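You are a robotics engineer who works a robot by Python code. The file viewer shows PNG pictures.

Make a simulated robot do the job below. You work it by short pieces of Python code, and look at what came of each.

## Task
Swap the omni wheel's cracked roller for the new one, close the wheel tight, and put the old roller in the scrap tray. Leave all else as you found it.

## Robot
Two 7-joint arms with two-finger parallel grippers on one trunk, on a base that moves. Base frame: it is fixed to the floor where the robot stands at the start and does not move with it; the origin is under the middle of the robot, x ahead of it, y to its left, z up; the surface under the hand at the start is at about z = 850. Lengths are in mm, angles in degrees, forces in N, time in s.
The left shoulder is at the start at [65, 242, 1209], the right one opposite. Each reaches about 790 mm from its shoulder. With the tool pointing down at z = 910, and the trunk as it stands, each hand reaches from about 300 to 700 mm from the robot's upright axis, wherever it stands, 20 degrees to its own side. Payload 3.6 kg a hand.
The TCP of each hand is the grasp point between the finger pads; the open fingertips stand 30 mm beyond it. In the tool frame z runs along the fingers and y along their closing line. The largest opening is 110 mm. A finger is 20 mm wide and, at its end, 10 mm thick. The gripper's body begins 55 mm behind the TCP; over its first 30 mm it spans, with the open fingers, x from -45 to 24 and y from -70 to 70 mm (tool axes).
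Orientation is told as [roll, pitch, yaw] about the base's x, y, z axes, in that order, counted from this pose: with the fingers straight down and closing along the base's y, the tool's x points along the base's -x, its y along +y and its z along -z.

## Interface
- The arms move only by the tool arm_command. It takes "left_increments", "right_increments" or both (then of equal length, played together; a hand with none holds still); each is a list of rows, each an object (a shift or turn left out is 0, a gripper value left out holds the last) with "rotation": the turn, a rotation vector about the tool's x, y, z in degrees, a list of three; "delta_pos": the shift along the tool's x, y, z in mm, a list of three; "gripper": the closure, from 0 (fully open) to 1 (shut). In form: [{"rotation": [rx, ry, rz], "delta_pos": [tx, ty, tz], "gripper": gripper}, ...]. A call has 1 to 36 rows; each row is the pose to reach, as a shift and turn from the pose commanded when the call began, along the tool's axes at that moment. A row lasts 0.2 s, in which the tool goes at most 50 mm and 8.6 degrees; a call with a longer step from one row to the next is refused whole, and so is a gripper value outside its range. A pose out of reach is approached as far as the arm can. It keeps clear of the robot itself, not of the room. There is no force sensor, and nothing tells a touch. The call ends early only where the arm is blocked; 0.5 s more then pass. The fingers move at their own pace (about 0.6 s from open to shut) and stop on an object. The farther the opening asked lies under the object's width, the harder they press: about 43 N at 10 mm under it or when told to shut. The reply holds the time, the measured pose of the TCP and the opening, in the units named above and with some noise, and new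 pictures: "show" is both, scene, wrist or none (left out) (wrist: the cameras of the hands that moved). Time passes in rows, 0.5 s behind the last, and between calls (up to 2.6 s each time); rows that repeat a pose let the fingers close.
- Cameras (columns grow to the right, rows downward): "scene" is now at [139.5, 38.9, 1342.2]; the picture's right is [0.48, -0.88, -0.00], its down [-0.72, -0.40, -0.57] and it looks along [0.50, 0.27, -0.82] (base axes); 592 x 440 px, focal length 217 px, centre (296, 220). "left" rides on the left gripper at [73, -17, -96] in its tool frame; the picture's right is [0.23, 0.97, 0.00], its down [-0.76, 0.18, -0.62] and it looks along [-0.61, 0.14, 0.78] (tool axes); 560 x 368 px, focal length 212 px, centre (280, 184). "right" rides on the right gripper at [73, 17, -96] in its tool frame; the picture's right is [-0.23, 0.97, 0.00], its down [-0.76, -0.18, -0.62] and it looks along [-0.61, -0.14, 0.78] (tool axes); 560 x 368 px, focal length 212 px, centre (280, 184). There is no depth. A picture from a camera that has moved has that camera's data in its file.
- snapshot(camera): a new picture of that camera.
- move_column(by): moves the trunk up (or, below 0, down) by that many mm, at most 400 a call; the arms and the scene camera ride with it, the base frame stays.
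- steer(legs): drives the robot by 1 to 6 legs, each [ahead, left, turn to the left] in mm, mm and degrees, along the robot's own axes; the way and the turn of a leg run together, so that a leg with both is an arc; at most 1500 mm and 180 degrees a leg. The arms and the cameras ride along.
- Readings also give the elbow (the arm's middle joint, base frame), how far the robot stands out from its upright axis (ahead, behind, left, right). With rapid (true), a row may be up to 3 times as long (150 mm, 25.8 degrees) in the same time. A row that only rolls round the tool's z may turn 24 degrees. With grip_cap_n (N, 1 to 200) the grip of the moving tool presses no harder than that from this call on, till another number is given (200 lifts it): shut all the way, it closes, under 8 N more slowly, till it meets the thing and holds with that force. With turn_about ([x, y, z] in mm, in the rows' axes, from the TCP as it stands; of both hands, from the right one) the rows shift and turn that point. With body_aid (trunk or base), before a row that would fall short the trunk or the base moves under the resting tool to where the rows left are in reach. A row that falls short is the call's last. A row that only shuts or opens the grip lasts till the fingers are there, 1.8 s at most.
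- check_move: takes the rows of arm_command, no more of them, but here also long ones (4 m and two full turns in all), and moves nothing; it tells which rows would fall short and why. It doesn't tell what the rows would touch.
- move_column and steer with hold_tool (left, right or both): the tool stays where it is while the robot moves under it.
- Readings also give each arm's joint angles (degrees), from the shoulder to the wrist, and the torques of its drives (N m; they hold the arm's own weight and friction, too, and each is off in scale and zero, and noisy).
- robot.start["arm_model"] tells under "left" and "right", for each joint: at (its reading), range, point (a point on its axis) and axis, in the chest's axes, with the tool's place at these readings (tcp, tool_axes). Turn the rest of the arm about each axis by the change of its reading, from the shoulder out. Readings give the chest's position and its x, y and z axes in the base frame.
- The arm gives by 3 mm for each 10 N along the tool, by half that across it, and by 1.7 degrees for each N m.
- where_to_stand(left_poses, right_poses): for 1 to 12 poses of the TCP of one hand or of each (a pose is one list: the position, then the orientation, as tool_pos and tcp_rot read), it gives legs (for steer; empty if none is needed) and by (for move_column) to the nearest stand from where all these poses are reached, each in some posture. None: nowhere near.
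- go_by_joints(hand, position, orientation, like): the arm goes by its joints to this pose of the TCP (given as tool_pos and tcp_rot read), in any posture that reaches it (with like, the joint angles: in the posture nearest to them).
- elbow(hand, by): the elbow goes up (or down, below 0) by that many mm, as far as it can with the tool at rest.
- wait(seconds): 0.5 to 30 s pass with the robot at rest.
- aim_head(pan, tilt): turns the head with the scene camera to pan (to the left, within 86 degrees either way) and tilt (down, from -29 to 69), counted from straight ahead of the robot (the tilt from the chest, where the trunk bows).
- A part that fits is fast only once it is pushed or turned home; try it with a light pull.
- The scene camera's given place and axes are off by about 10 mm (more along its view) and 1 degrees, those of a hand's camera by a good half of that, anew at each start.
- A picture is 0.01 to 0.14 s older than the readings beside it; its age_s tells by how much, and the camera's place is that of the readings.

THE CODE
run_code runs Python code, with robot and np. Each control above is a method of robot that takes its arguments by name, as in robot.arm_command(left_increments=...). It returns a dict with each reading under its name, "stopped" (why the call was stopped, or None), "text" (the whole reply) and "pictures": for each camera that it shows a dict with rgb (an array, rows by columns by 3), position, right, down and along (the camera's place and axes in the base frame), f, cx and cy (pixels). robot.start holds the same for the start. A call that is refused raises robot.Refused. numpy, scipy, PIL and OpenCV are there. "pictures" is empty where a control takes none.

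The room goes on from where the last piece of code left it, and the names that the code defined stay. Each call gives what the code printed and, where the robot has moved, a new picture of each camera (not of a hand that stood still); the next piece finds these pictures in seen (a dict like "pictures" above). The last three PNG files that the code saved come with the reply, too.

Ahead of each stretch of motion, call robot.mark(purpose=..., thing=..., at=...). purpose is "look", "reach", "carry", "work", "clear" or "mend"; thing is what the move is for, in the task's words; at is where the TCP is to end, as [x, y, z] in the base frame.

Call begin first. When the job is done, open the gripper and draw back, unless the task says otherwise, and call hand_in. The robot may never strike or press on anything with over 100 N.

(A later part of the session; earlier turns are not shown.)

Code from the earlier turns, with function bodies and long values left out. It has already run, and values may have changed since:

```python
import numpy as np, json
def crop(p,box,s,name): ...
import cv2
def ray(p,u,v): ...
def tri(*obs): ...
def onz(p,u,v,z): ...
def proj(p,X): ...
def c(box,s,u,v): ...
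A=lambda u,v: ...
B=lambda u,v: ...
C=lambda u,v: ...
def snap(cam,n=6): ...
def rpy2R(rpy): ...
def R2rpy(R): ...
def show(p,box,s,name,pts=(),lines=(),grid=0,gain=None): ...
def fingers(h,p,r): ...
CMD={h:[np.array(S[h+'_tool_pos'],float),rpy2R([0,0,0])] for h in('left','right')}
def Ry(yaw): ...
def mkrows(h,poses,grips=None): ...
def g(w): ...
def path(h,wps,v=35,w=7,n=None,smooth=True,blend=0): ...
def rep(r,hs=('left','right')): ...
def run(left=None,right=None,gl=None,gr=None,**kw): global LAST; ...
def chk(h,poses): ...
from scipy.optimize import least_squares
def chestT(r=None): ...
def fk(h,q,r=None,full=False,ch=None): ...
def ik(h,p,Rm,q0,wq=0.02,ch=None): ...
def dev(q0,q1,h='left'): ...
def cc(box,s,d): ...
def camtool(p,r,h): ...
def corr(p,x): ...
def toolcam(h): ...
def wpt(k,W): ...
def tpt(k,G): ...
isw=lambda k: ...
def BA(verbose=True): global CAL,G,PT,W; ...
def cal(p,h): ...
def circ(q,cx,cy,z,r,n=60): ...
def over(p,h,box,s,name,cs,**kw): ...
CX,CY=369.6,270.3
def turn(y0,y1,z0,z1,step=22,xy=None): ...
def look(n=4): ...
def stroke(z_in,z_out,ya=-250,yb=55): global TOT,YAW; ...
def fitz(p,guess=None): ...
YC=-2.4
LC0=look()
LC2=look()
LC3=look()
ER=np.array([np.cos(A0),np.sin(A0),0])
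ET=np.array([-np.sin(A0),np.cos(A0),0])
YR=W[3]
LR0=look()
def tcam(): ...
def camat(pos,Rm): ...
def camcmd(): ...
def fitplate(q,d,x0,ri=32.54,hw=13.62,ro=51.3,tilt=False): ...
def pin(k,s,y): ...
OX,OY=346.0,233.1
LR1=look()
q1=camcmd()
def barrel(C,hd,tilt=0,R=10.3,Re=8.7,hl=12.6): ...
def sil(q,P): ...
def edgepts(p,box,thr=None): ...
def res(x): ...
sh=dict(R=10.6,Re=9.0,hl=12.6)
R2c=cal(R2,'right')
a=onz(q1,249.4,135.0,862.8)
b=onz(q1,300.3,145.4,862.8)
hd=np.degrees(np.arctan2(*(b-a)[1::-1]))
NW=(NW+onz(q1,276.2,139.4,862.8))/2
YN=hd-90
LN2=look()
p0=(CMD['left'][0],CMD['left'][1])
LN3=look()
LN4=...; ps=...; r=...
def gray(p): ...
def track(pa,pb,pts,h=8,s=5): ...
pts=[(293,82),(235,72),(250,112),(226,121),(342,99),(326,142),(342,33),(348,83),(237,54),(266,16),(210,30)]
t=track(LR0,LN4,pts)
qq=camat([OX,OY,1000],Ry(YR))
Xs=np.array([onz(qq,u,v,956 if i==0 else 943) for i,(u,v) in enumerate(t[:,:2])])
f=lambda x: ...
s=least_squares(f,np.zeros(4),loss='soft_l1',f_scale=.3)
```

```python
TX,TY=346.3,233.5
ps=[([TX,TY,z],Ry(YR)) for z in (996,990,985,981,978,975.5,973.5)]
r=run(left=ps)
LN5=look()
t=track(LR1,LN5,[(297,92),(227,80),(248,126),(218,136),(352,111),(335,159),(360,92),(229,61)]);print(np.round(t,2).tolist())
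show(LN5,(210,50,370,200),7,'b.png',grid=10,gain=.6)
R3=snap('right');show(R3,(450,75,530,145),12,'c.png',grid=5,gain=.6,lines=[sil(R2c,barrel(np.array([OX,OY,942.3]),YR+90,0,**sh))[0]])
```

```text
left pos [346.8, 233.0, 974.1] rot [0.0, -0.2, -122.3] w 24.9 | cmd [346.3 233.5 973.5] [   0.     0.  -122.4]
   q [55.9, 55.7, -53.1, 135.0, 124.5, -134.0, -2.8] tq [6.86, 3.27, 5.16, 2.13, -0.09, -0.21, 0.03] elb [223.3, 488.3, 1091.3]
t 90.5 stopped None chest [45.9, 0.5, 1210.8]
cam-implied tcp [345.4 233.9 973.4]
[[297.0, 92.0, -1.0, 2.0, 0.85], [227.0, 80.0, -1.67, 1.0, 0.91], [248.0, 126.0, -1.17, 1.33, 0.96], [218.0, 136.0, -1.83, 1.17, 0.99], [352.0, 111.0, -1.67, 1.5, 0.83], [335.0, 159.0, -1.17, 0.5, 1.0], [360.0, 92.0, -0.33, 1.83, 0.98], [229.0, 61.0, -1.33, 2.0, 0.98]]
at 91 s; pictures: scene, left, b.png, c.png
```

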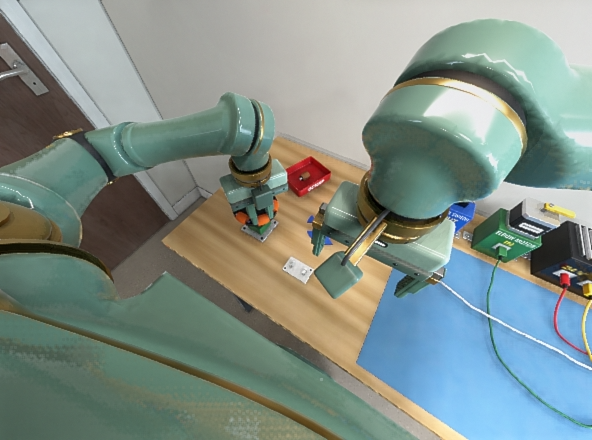

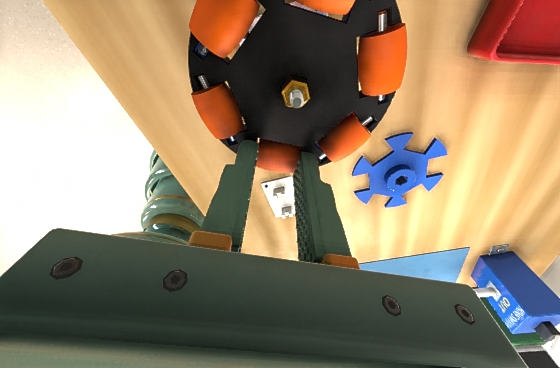

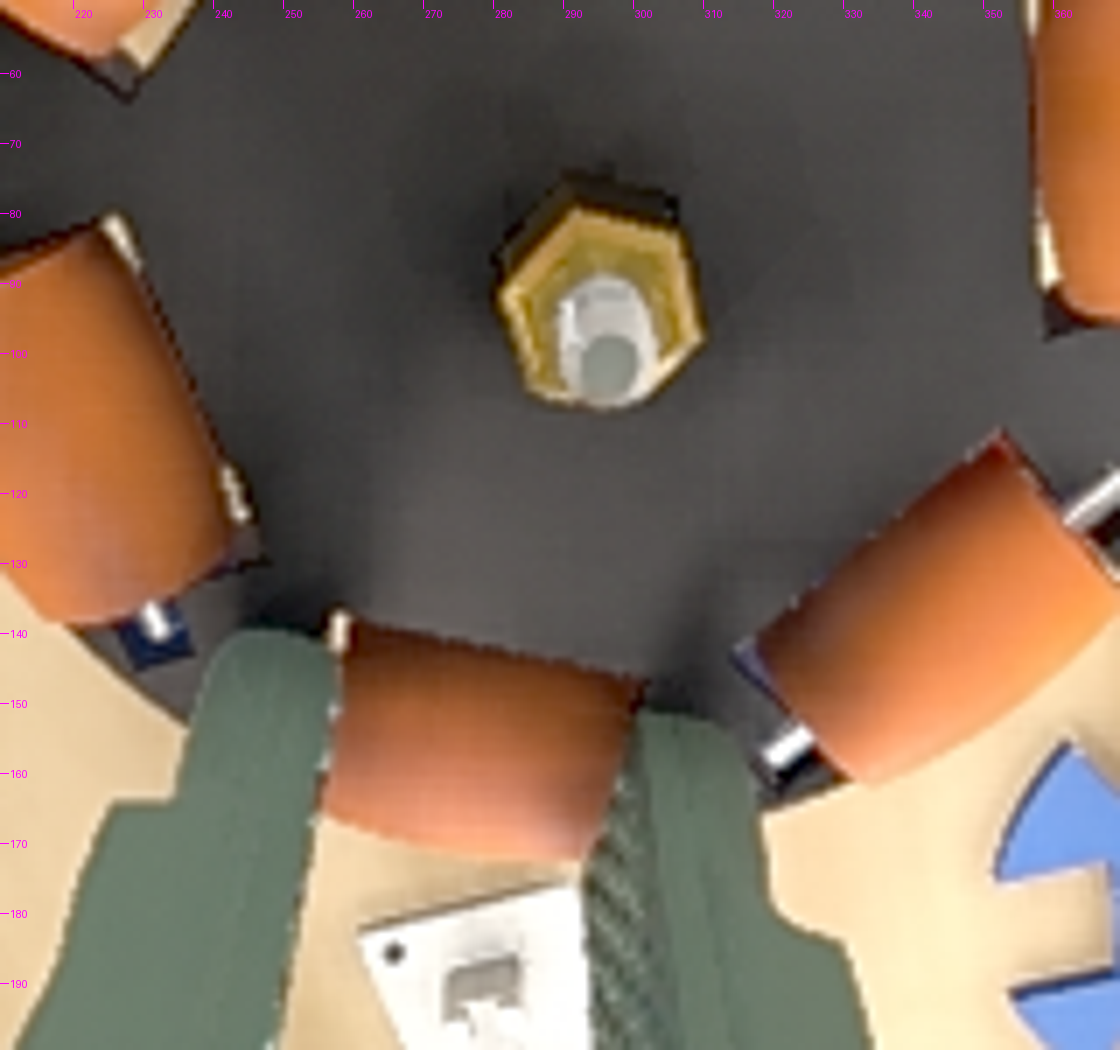

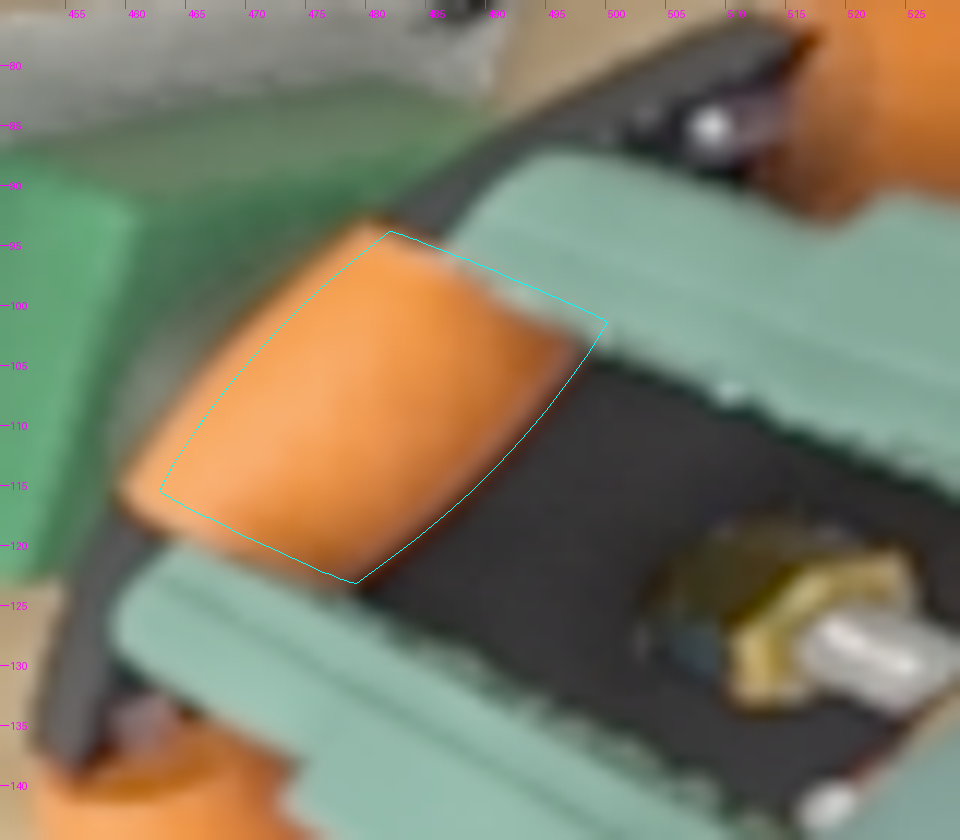

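```python
robot.mark(purpose='clear',thing='new roller',at=[TX,TY,1000])
p0=(np.array([TX,TY,974.]),Ry(YR))
ps=[p0,p0,p0]+[([TX,TY,z],Ry(YR)) for z in (978,986,995,1000)]
r=run(left=ps,gl=[g(28),g(31)]+[g(31)]*5)
LN6=look()
show(LN6,(190,0,400,200),6,'a.png',grid=10,gain=.6)
R3=snap('right');show(R3,(440,55,560,175),9,'c.png',grid=10,gain=0.6)
show(LN6,(335,110,445,210),9,'b.png',grid=10)
```

```text
left pos [347.6, 232.9, 1000.7] rot [0.0, -0.2, -122.3] w 30.7 | cmd [ 346.3  233.5 1000. ] [   0.     0.  -122.4]
   q [62.7, 56.5, -55.0, 135.5, 131.0, -135.1, 0.1] tq [7.38, 2.52, 5.25, 1.76, 0.19, -0.07, 0.11] elb [233.3, 488.9, 1113.9]
t 92.3 stopped None chest [45.9, 0.7, 1210.8]
cam-implied tcp [345.7 233.8 999. ]
at 92 s; pictures: scene, left, a.png, c.png, b.png
```

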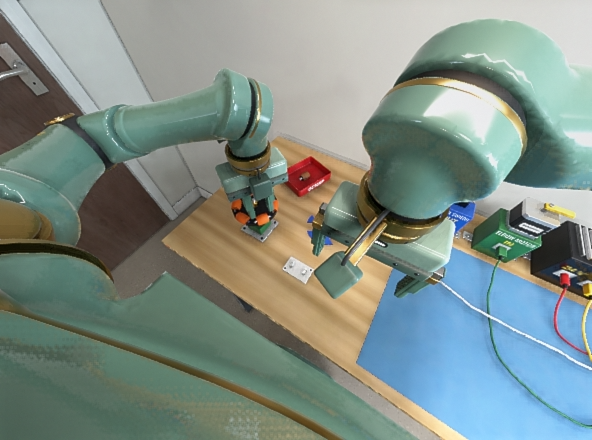

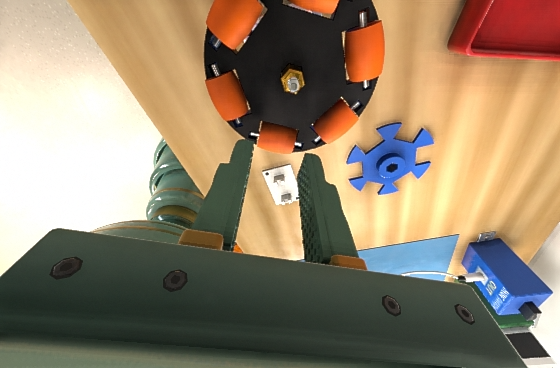

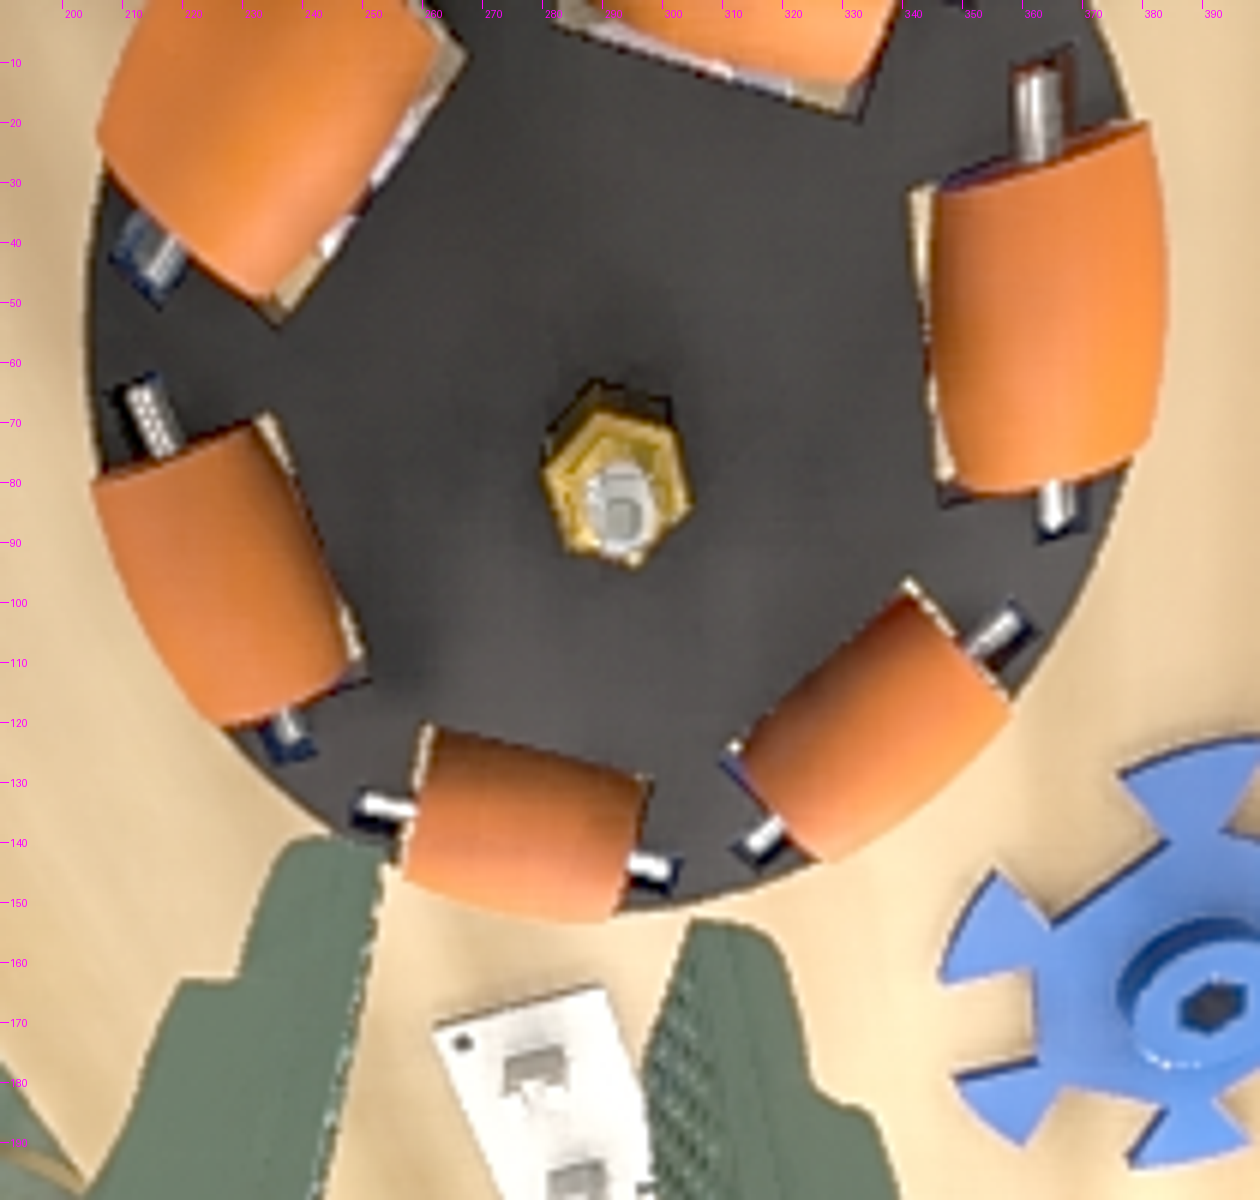

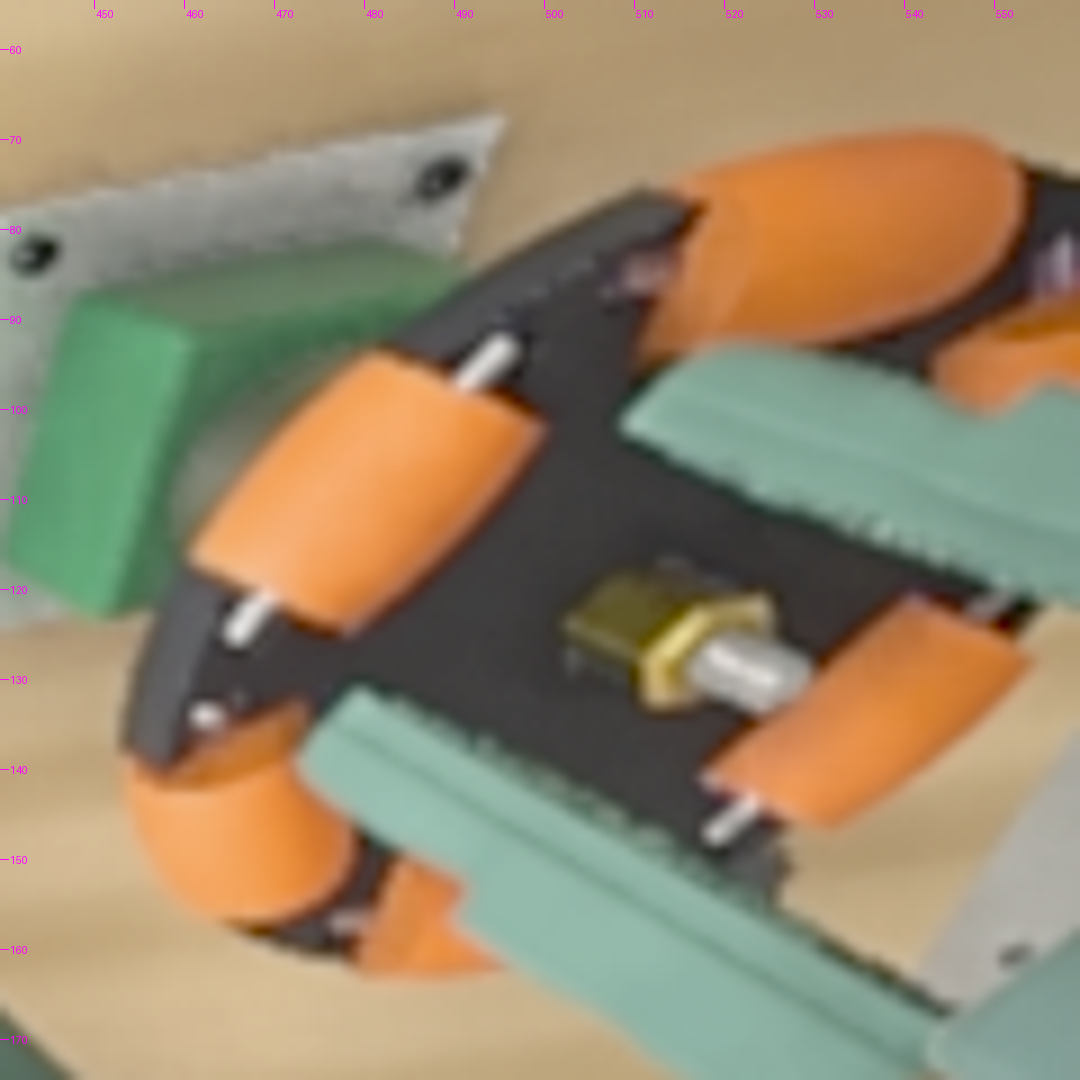

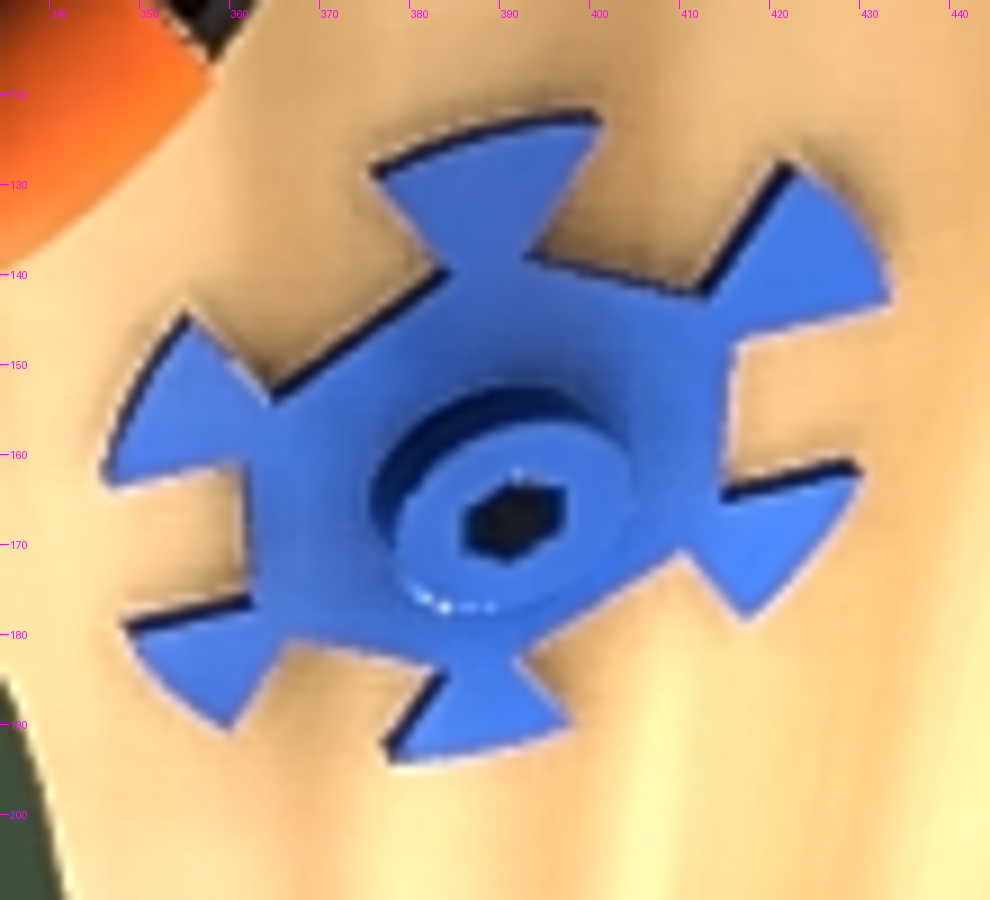

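```python
t=track(LR0,LN6,pts);print(np.round(t,2).tolist())
robot.mark(purpose='reach',thing="omni wheel's cover",at=[455,115,889])
ps=path('left',[([375,195,1005],Ry(-95)),([455,115,955],Ry(-22)),([455,115,920],Ry(YC))],v=35,w=8,blend=15)
r=run(left=ps,gl=list(np.linspace(g(31),g(44),len(ps))))
LC4=look()
pc=[(273,56),(236,70),(252,92),(269,88),(307,97),(317,106),(316,67),(341,98),(345,133),(322,138),(211,102),(209,136),(233,119),(277,141),(250,182),(281,187)]
t=track(LC3,LC4,pc);print(np.round(t,2).tolist())
qq=camat([455,115,920],Ry(YC))
Xs=np.array([onz(qq,u,v,856.5) for u,v in t[:,:2]])
f=lambda x:(proj(camat(np.array([455,115,920])+x[:3],Ry(YC+x[3])),Xs)-t[:,:2]-t[:,2:4]).ravel()
s=least_squares(f,np.zeros(4),loss='soft_l1',f_scale=.3);print(np.round(s.x,2).tolist())
show(LC4,(180,40,380,220),5,'a.png',grid=10)
```

```text
[[293.0, 82.0, -0.83, -1.17, 0.58], [235.0, 72.0, -0.83, -2.17, 0.96], [250.0, 112.0, -0.83, -1.67, 0.96], [226.0, 121.0, -1.83, -2.17, 0.99], [342.0, 99.0, -0.67, -1.33, 0.9], [326.0, 142.0, -0.83, -0.83, 0.98], [342.0, 33.0, -0.17, -1.17, 0.99], [348.0, 83.0, -0.33, -0.67, 0.99], [237.0, 54.0, -0.67, -1.5, 1.0], [266.0, 16.0, -0.67, -1.67, 0.99], [210.0, 30.0, -1.0, -1.83, 1.0]]
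left pos [455.5, 116.0, 918.6] rot [-0.2, 0.1, -2.3] w 43.4 | cmd [455. 115. 920.] [ 0.   0.  -2.4]
   q [74.8, 30.8, -79.7, 102.6, 108.0, -113.0, 104.4] tq [9.8, 0.59, 6.87, 3.11, -0.06, 0.03, 0.0] elb [326.6, 376.4, 1105.2]
t 96.1 stopped None chest [45.6, 0.4, 1211.7]
cam-implied tcp [455.6 115.8 918.7]
[[273.0, 56.0, -1.67, -1.0, 0.99], [236.0, 70.0, -1.5, -0.83, 1.0], [252.0, 92.0, -1.17, -0.33, 0.98], [269.0, 88.0, -1.5, -0.83, 0.98], [307.0, 97.0, -1.17, -0.83, 0.99], [317.0, 106.0, -0.5, -0.83, 0.98], [316.0, 67.0, -1.33, -1.0, 1.0], [341.0, 98.0, -0.83, -0.67, 1.0], [345.0, 133.0, -0.83, -0.33, 1.0], [322.0, 138.0, -0.83, -0.33, 0.98], [211.0, 102.0, -1.67, -0.67, 1.0], [209.0, 136.0, -1.5, -0.17, 1.0], [233.0, 119.0, -1.5, -0.5, 0.99], [277.0, 141.0, -1.0, -0.17, 0.68], [250.0, 182.0, -1.17, -0.17, 1.0], [281.0, 187.0, -1.0, 0.0, 1.0]]
[0.46, 0.94, -0.7, -0.04]
at 96 s; pictures: scene, left, a.png
```

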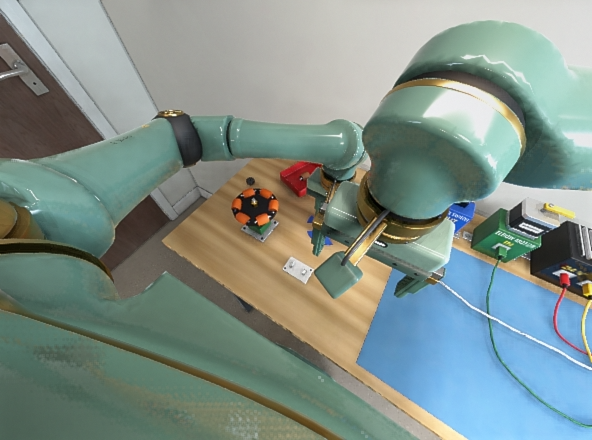

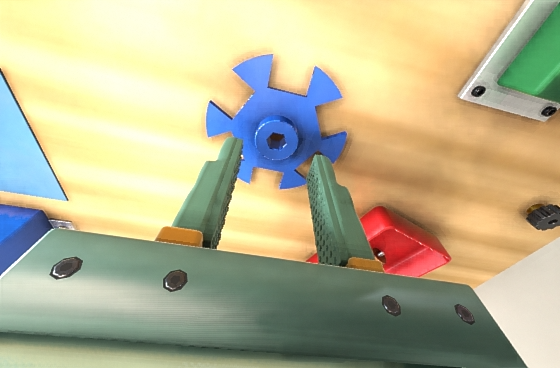

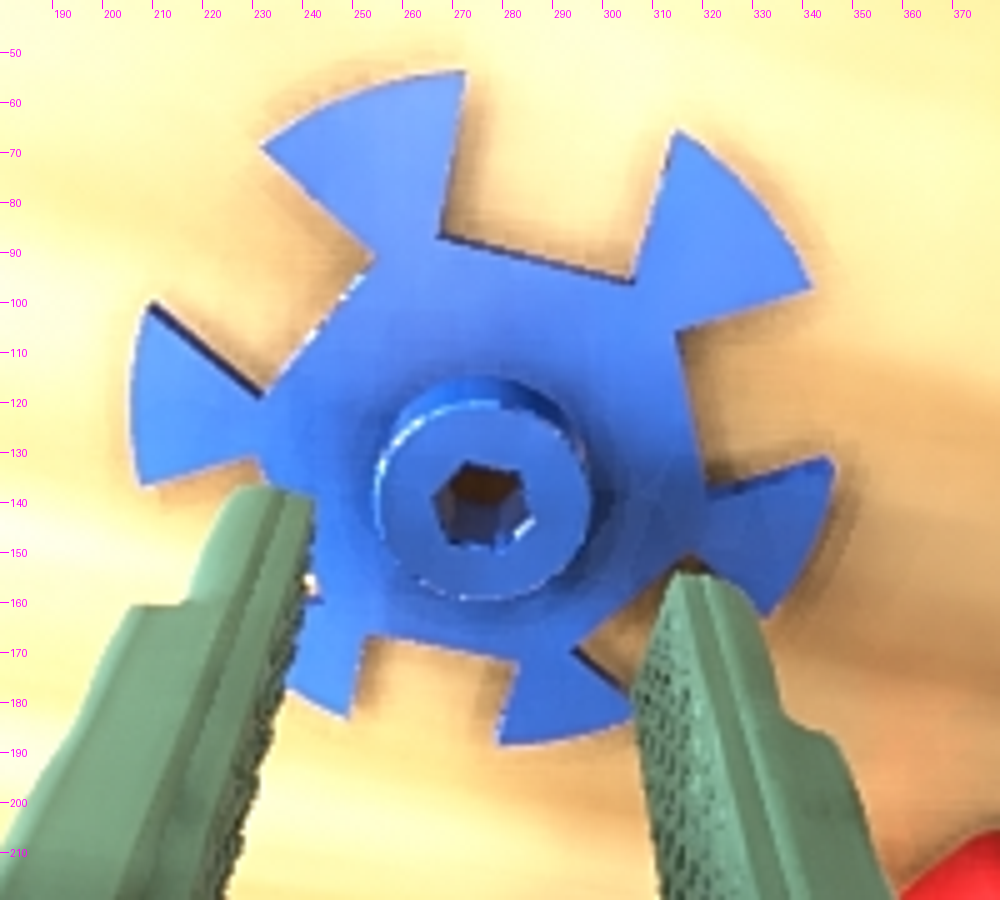

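```python
ps=path('left',[([454.6,114.3,889.5],Ry(YC))],v=12)
r=run(left=ps+[ps[-1]]*2,gl=[g(42)]*(len(ps)+1)+[1],grip_cap_n=200)
LC5=look()
pc2=[(272,63),(223,81),(250,107),(266,102),(312,113),(322,123),(323,77),(354,113),(358,153),(329,161),(197,117),(196,158),(224,139),(276,163),(249,190),(280,213)]
t=track(LC2,LC5,pc2);print(np.round(t,2).tolist())
if 29<r['left_grip_width']<32:
    robot.mark(purpose='carry',thing="omni wheel's cover, back onto the hub",at=[CX,CY,981])
    ps=[([454.6,114.3,894],Ry(YC))]
    keep=list(CMD['left']);CMD['left']=[np.array(ps[-1][0]),ps[-1][1]]
    ps+=path('left',[([452,118,975],Ry(YC)),([435,150,1018],Ry(YC)),([CX,CY,1024],Ry(YC-.45)),([CX,CY,1010],Ry(YC-.45))],v=33,blend=14)
    CMD['left']=keep
    r=run(left=ps)
    LC6=look()
    show(LC6,(180,40,380,240),5,'b.png',grid=10,gain=.7)
    R3=snap('right');show(R3,(420,55,560,205),7,'c.png',grid=10,gain=0.7)
```

```text
left pos [455.0, 114.7, 888.5] rot [-0.2, 0.1, -2.5] w 30.6 | cmd [454.6 114.3 889.5] [ 0.   0.  -2.4]
   q [71.1, 30.0, -80.0, 100.5, 102.9, -110.0, 101.6] tq [9.79, 0.23, 6.46, 3.39, 0.0, -0.09, 0.08] elb [324.2, 370.6, 1087.1]
t 98.5 stopped None chest [45.6, 0.4, 1211.7]
cam-implied tcp [454.7 115.4 888.2]
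[[272.0, 63.0, 0.17, 0.0, 0.99], [223.0, 81.0, 0.0, 0.0, 1.0], [250.0, 107.0, 0.17, 0.0, 0.99], [266.0, 102.0, 0.17, 0.0, 0.98], [312.0, 113.0, 0.0, -0.17, 1.0], [322.0, 123.0, 0.0, 0.0, 0.98], [323.0, 77.0, -0.33, -0.17, 1.0], [354.0, 113.0, -0.33, 0.0, 1.0], [358.0, 153.0, -0.17, -0.5, 0.99], [329.0, 161.0, 0.0, 0.0, 0.98], [197.0, 117.0, 0.33, -0.17, 1.0], [196.0, 158.0, 0.33, -0.33, 1.0], [224.0, 139.0, 0.17, -0.17, 0.99], [276.0, 163.0, 0.0, 0.0, 0.83], [249.0, 190.0, 0.17, -0.17, 0.99], [280.0, 213.0, 0.17, -0.33, 1.0]]
left pos [369.7, 270.2, 1009.9] rot [0.0, 0.0, -2.8] w 30.6 | cmd [ 369.6  270.3 1010. ] [ 0.   0.  -2.9]
   q [82.5, 65.8, -74.9, 130.5, 125.5, -116.9, 100.1] tq [6.78, 1.42, 5.73, 1.01, -0.05, 0.01, 0.07] elb [214.7, 515.1, 1178.3]
t 101.3 stopped None chest [45.9, 0.5, 1211.2]
cam-implied tcp [ 370.2  270.1 1008.3]
at 101 s; pictures: scene, left, b.png, c.png
```

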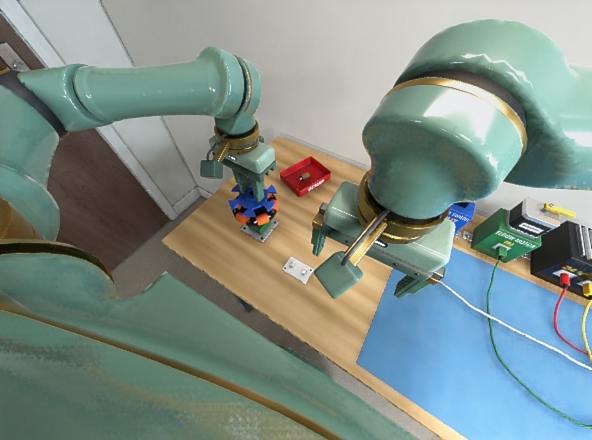

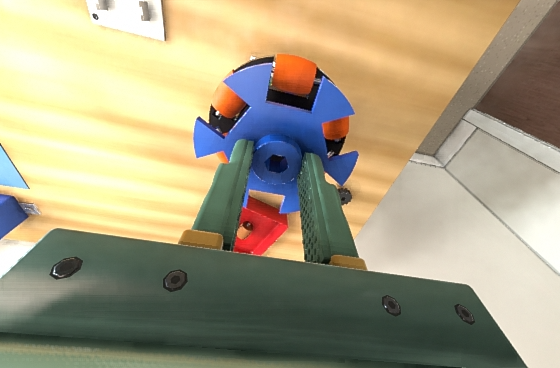

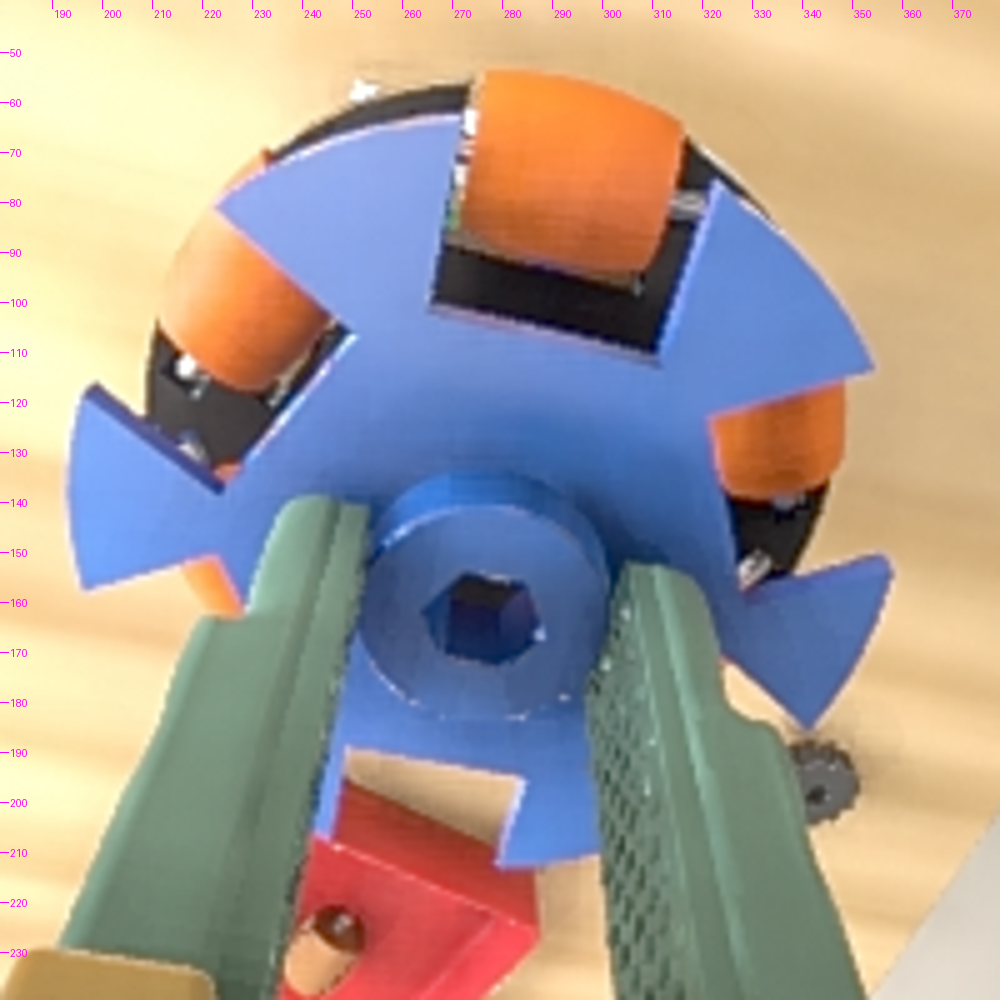

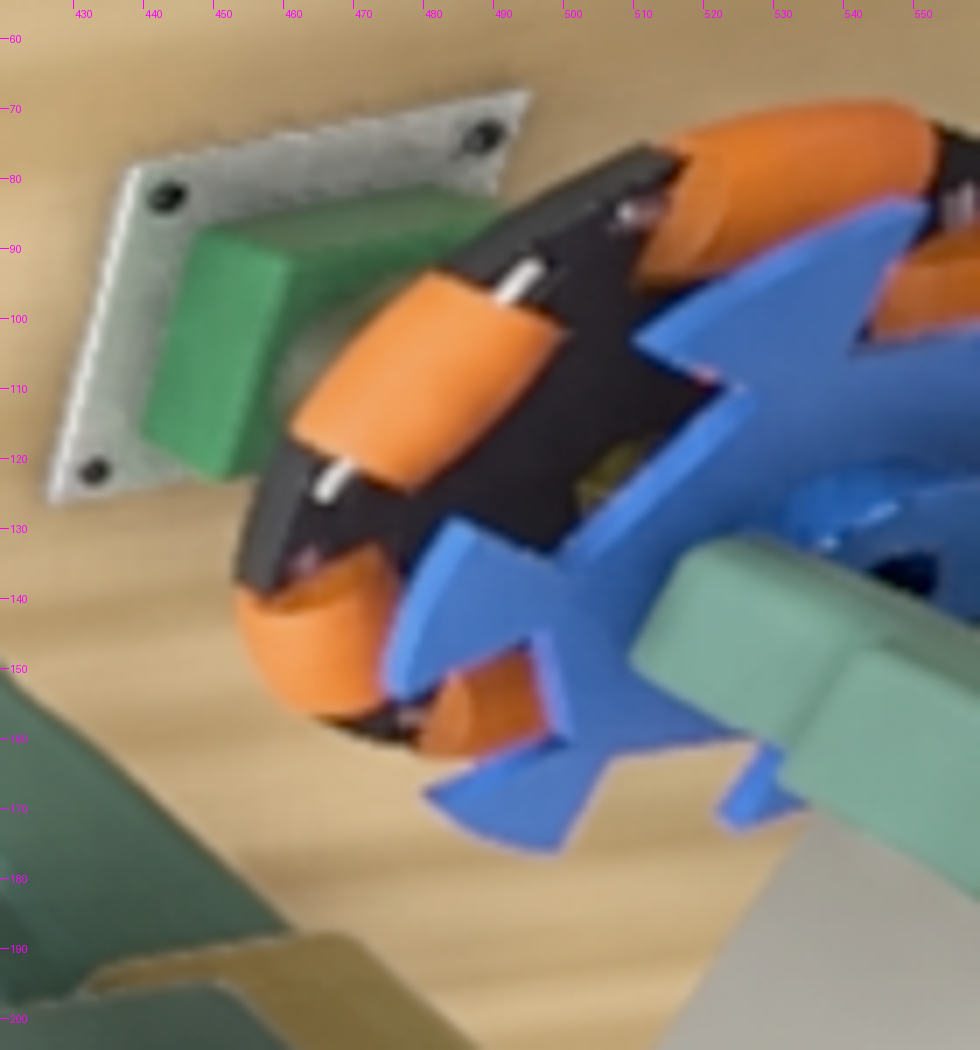

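```python
YC2=YC-.45
ps=[([370.2,270.4,z],Ry(YC2)) for z in (1006,1001,997,995)]
r=run(left=ps)
LC7=look()
show(LC7,(180,40,380,240),5,'a.png',grid=10,gain=.7)
show(LC7,(250,135,305,190),16,'b.png',grid=5,gain=.6)
show(LC0,(250,135,305,190),16,'c.png',grid=5,gain=.6)
```

```text
left pos [371.8, 271.1, 993.8] rot [0.0, 0.0, -2.8] w 30.6 | cmd [370.2 270.4 995. ] [ 0.   0.  -2.9]
   q [79.8, 65.6, -75.2, 130.2, 121.8, -114.8, 98.6] tq [6.68, 1.98, 6.07, 1.73, -0.09, -0.02, 0.02] elb [215.6, 515.9, 1166.9]
t 102.3 stopped None chest [45.7, 0.5, 1211.2]
cam-implied tcp [370.1 269.3 993.7]
at 102 s; pictures: scene, left, a.png, b.png, c.png
```

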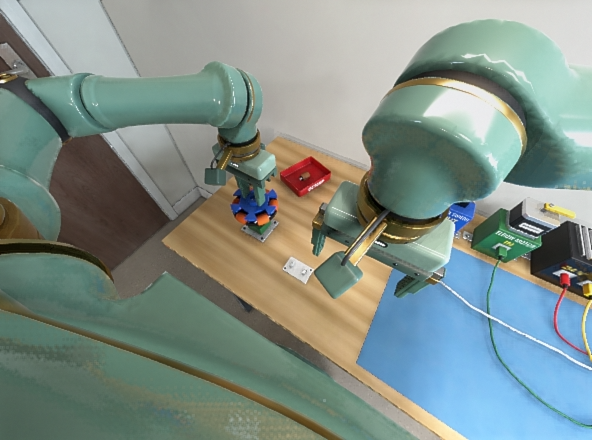

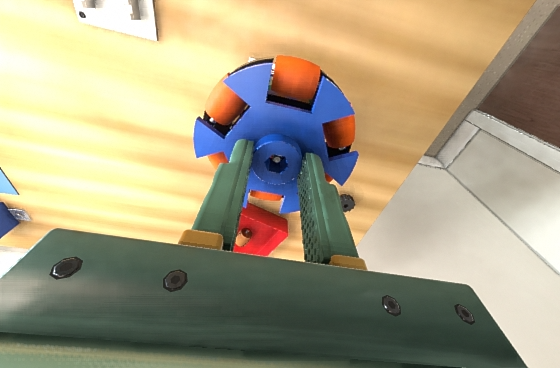

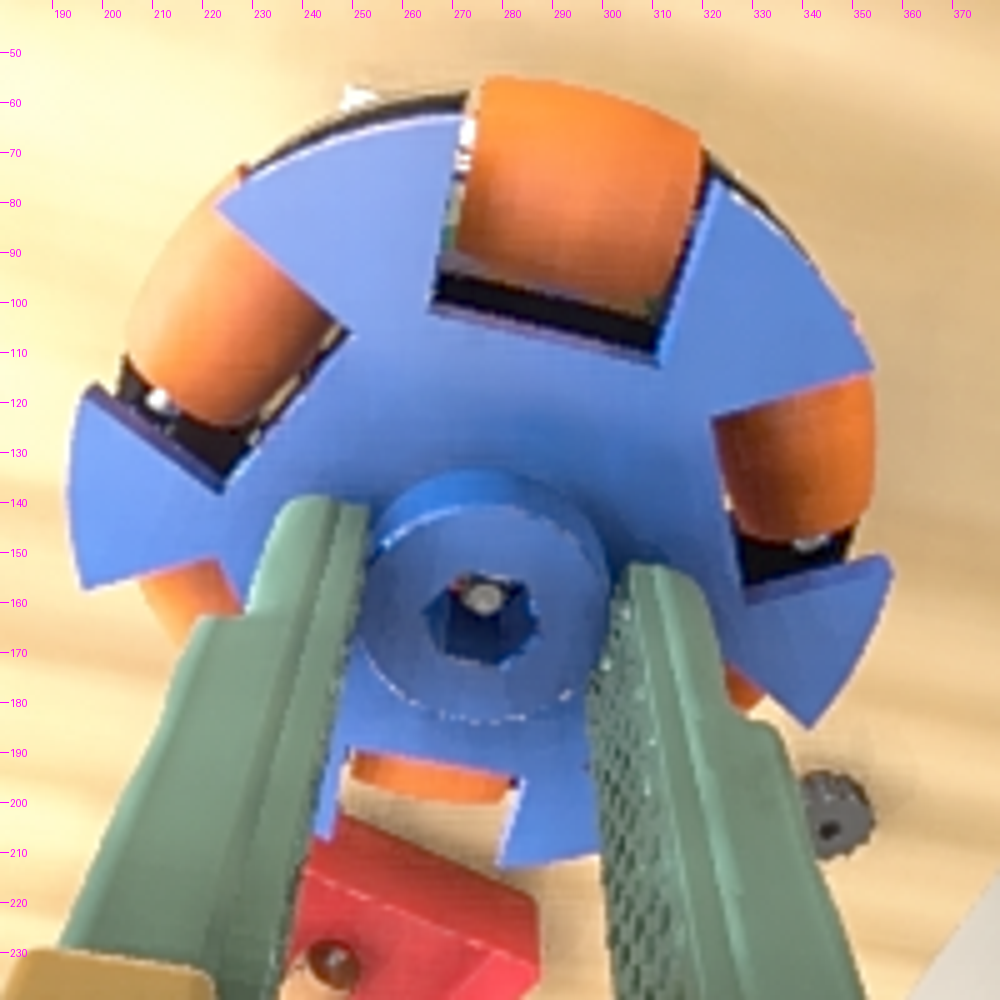

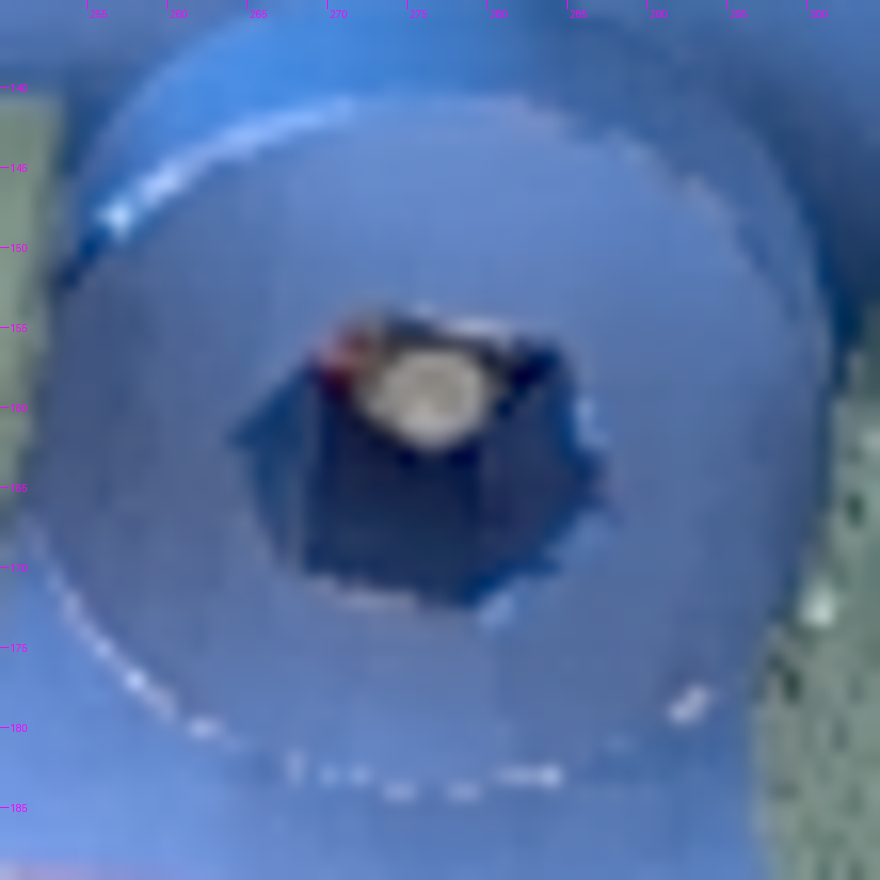

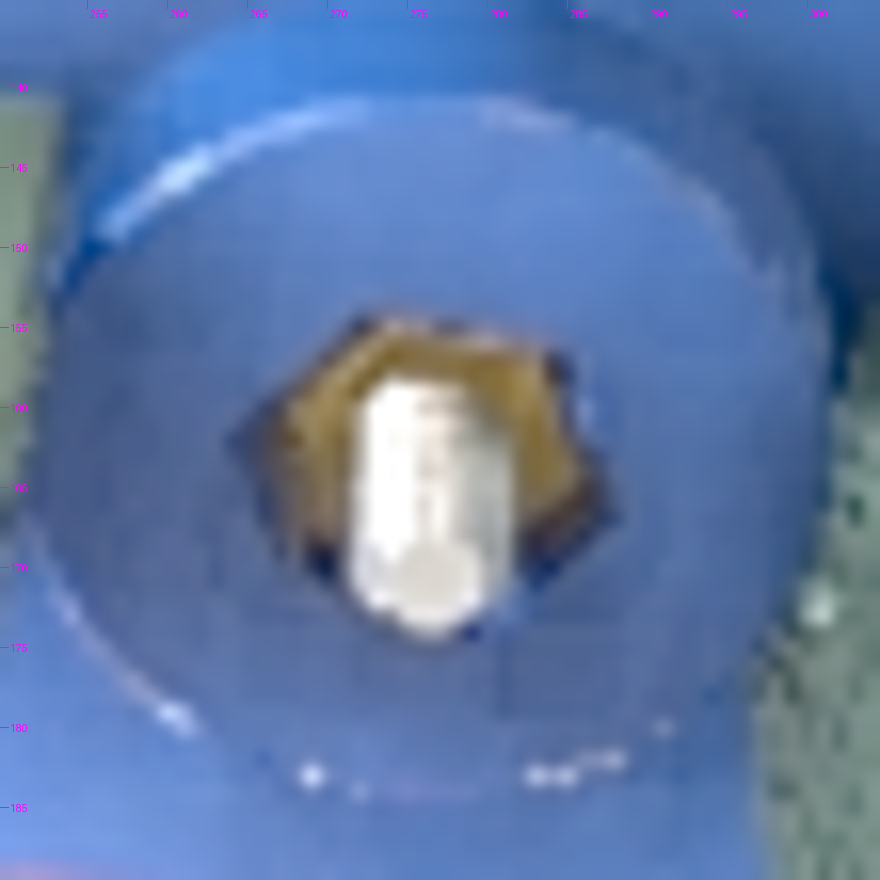

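```python
X=onz(camat([370.2,270.4,982],Ry(YC2)),276.4,171.1,968);print(proj(camcmd(),X))
ps=[([370.2,270.4,z],Ry(YC2)) for z in (993,990,987,984,981.5,979.5)]
r=run(left=ps)
LC8=look()
t=track(LC0,LC8,[(276,169),(275,59),(322,71),(355,110),(251,62),(345,210)],h=6);print(np.round(t,2).tolist())
show(LC8,(180,40,380,240),5,'a.png',grid=10)
show(LC8,(250,135,305,190),16,'b.png',grid=5,gain=.6)
R3=snap('right');show(R3,(420,55,560,175),9,'c.png',grid=10,gain=0.7)
```

```text
[276.8 159.3]
left pos [369.6, 271.2, 982.3] rot [0.0, 0.0, -2.8] w 30.6 | cmd [370.2 270.4 979.5] [ 0.   0.  -2.9]
   q [77.7, 65.5, -75.4, 129.8, 118.8, -113.1, 97.3] tq [5.86, 1.36, 4.83, 0.67, -0.27, 0.0, -0.03] elb [215.5, 511.6, 1162.6]
t 103.7 stopped None chest [45.1, 0.3, 1211.4]
cam-implied tcp [370.4 269.5 981.6]
[[276.0, 169.0, -0.67, -0.67, 0.98], [275.0, 59.0, -1.0, 0.33, 0.88], [322.0, 71.0, 0.17, -0.17, 0.98], [355.0, 110.0, -0.67, -0.83, 0.98], [251.0, 62.0, -0.17, 0.33, 0.91], [345.0, 210.0, 1.17, -0.67, 0.89]]
at 104 s; pictures: scene, left, a.png, b.png, c.png
```

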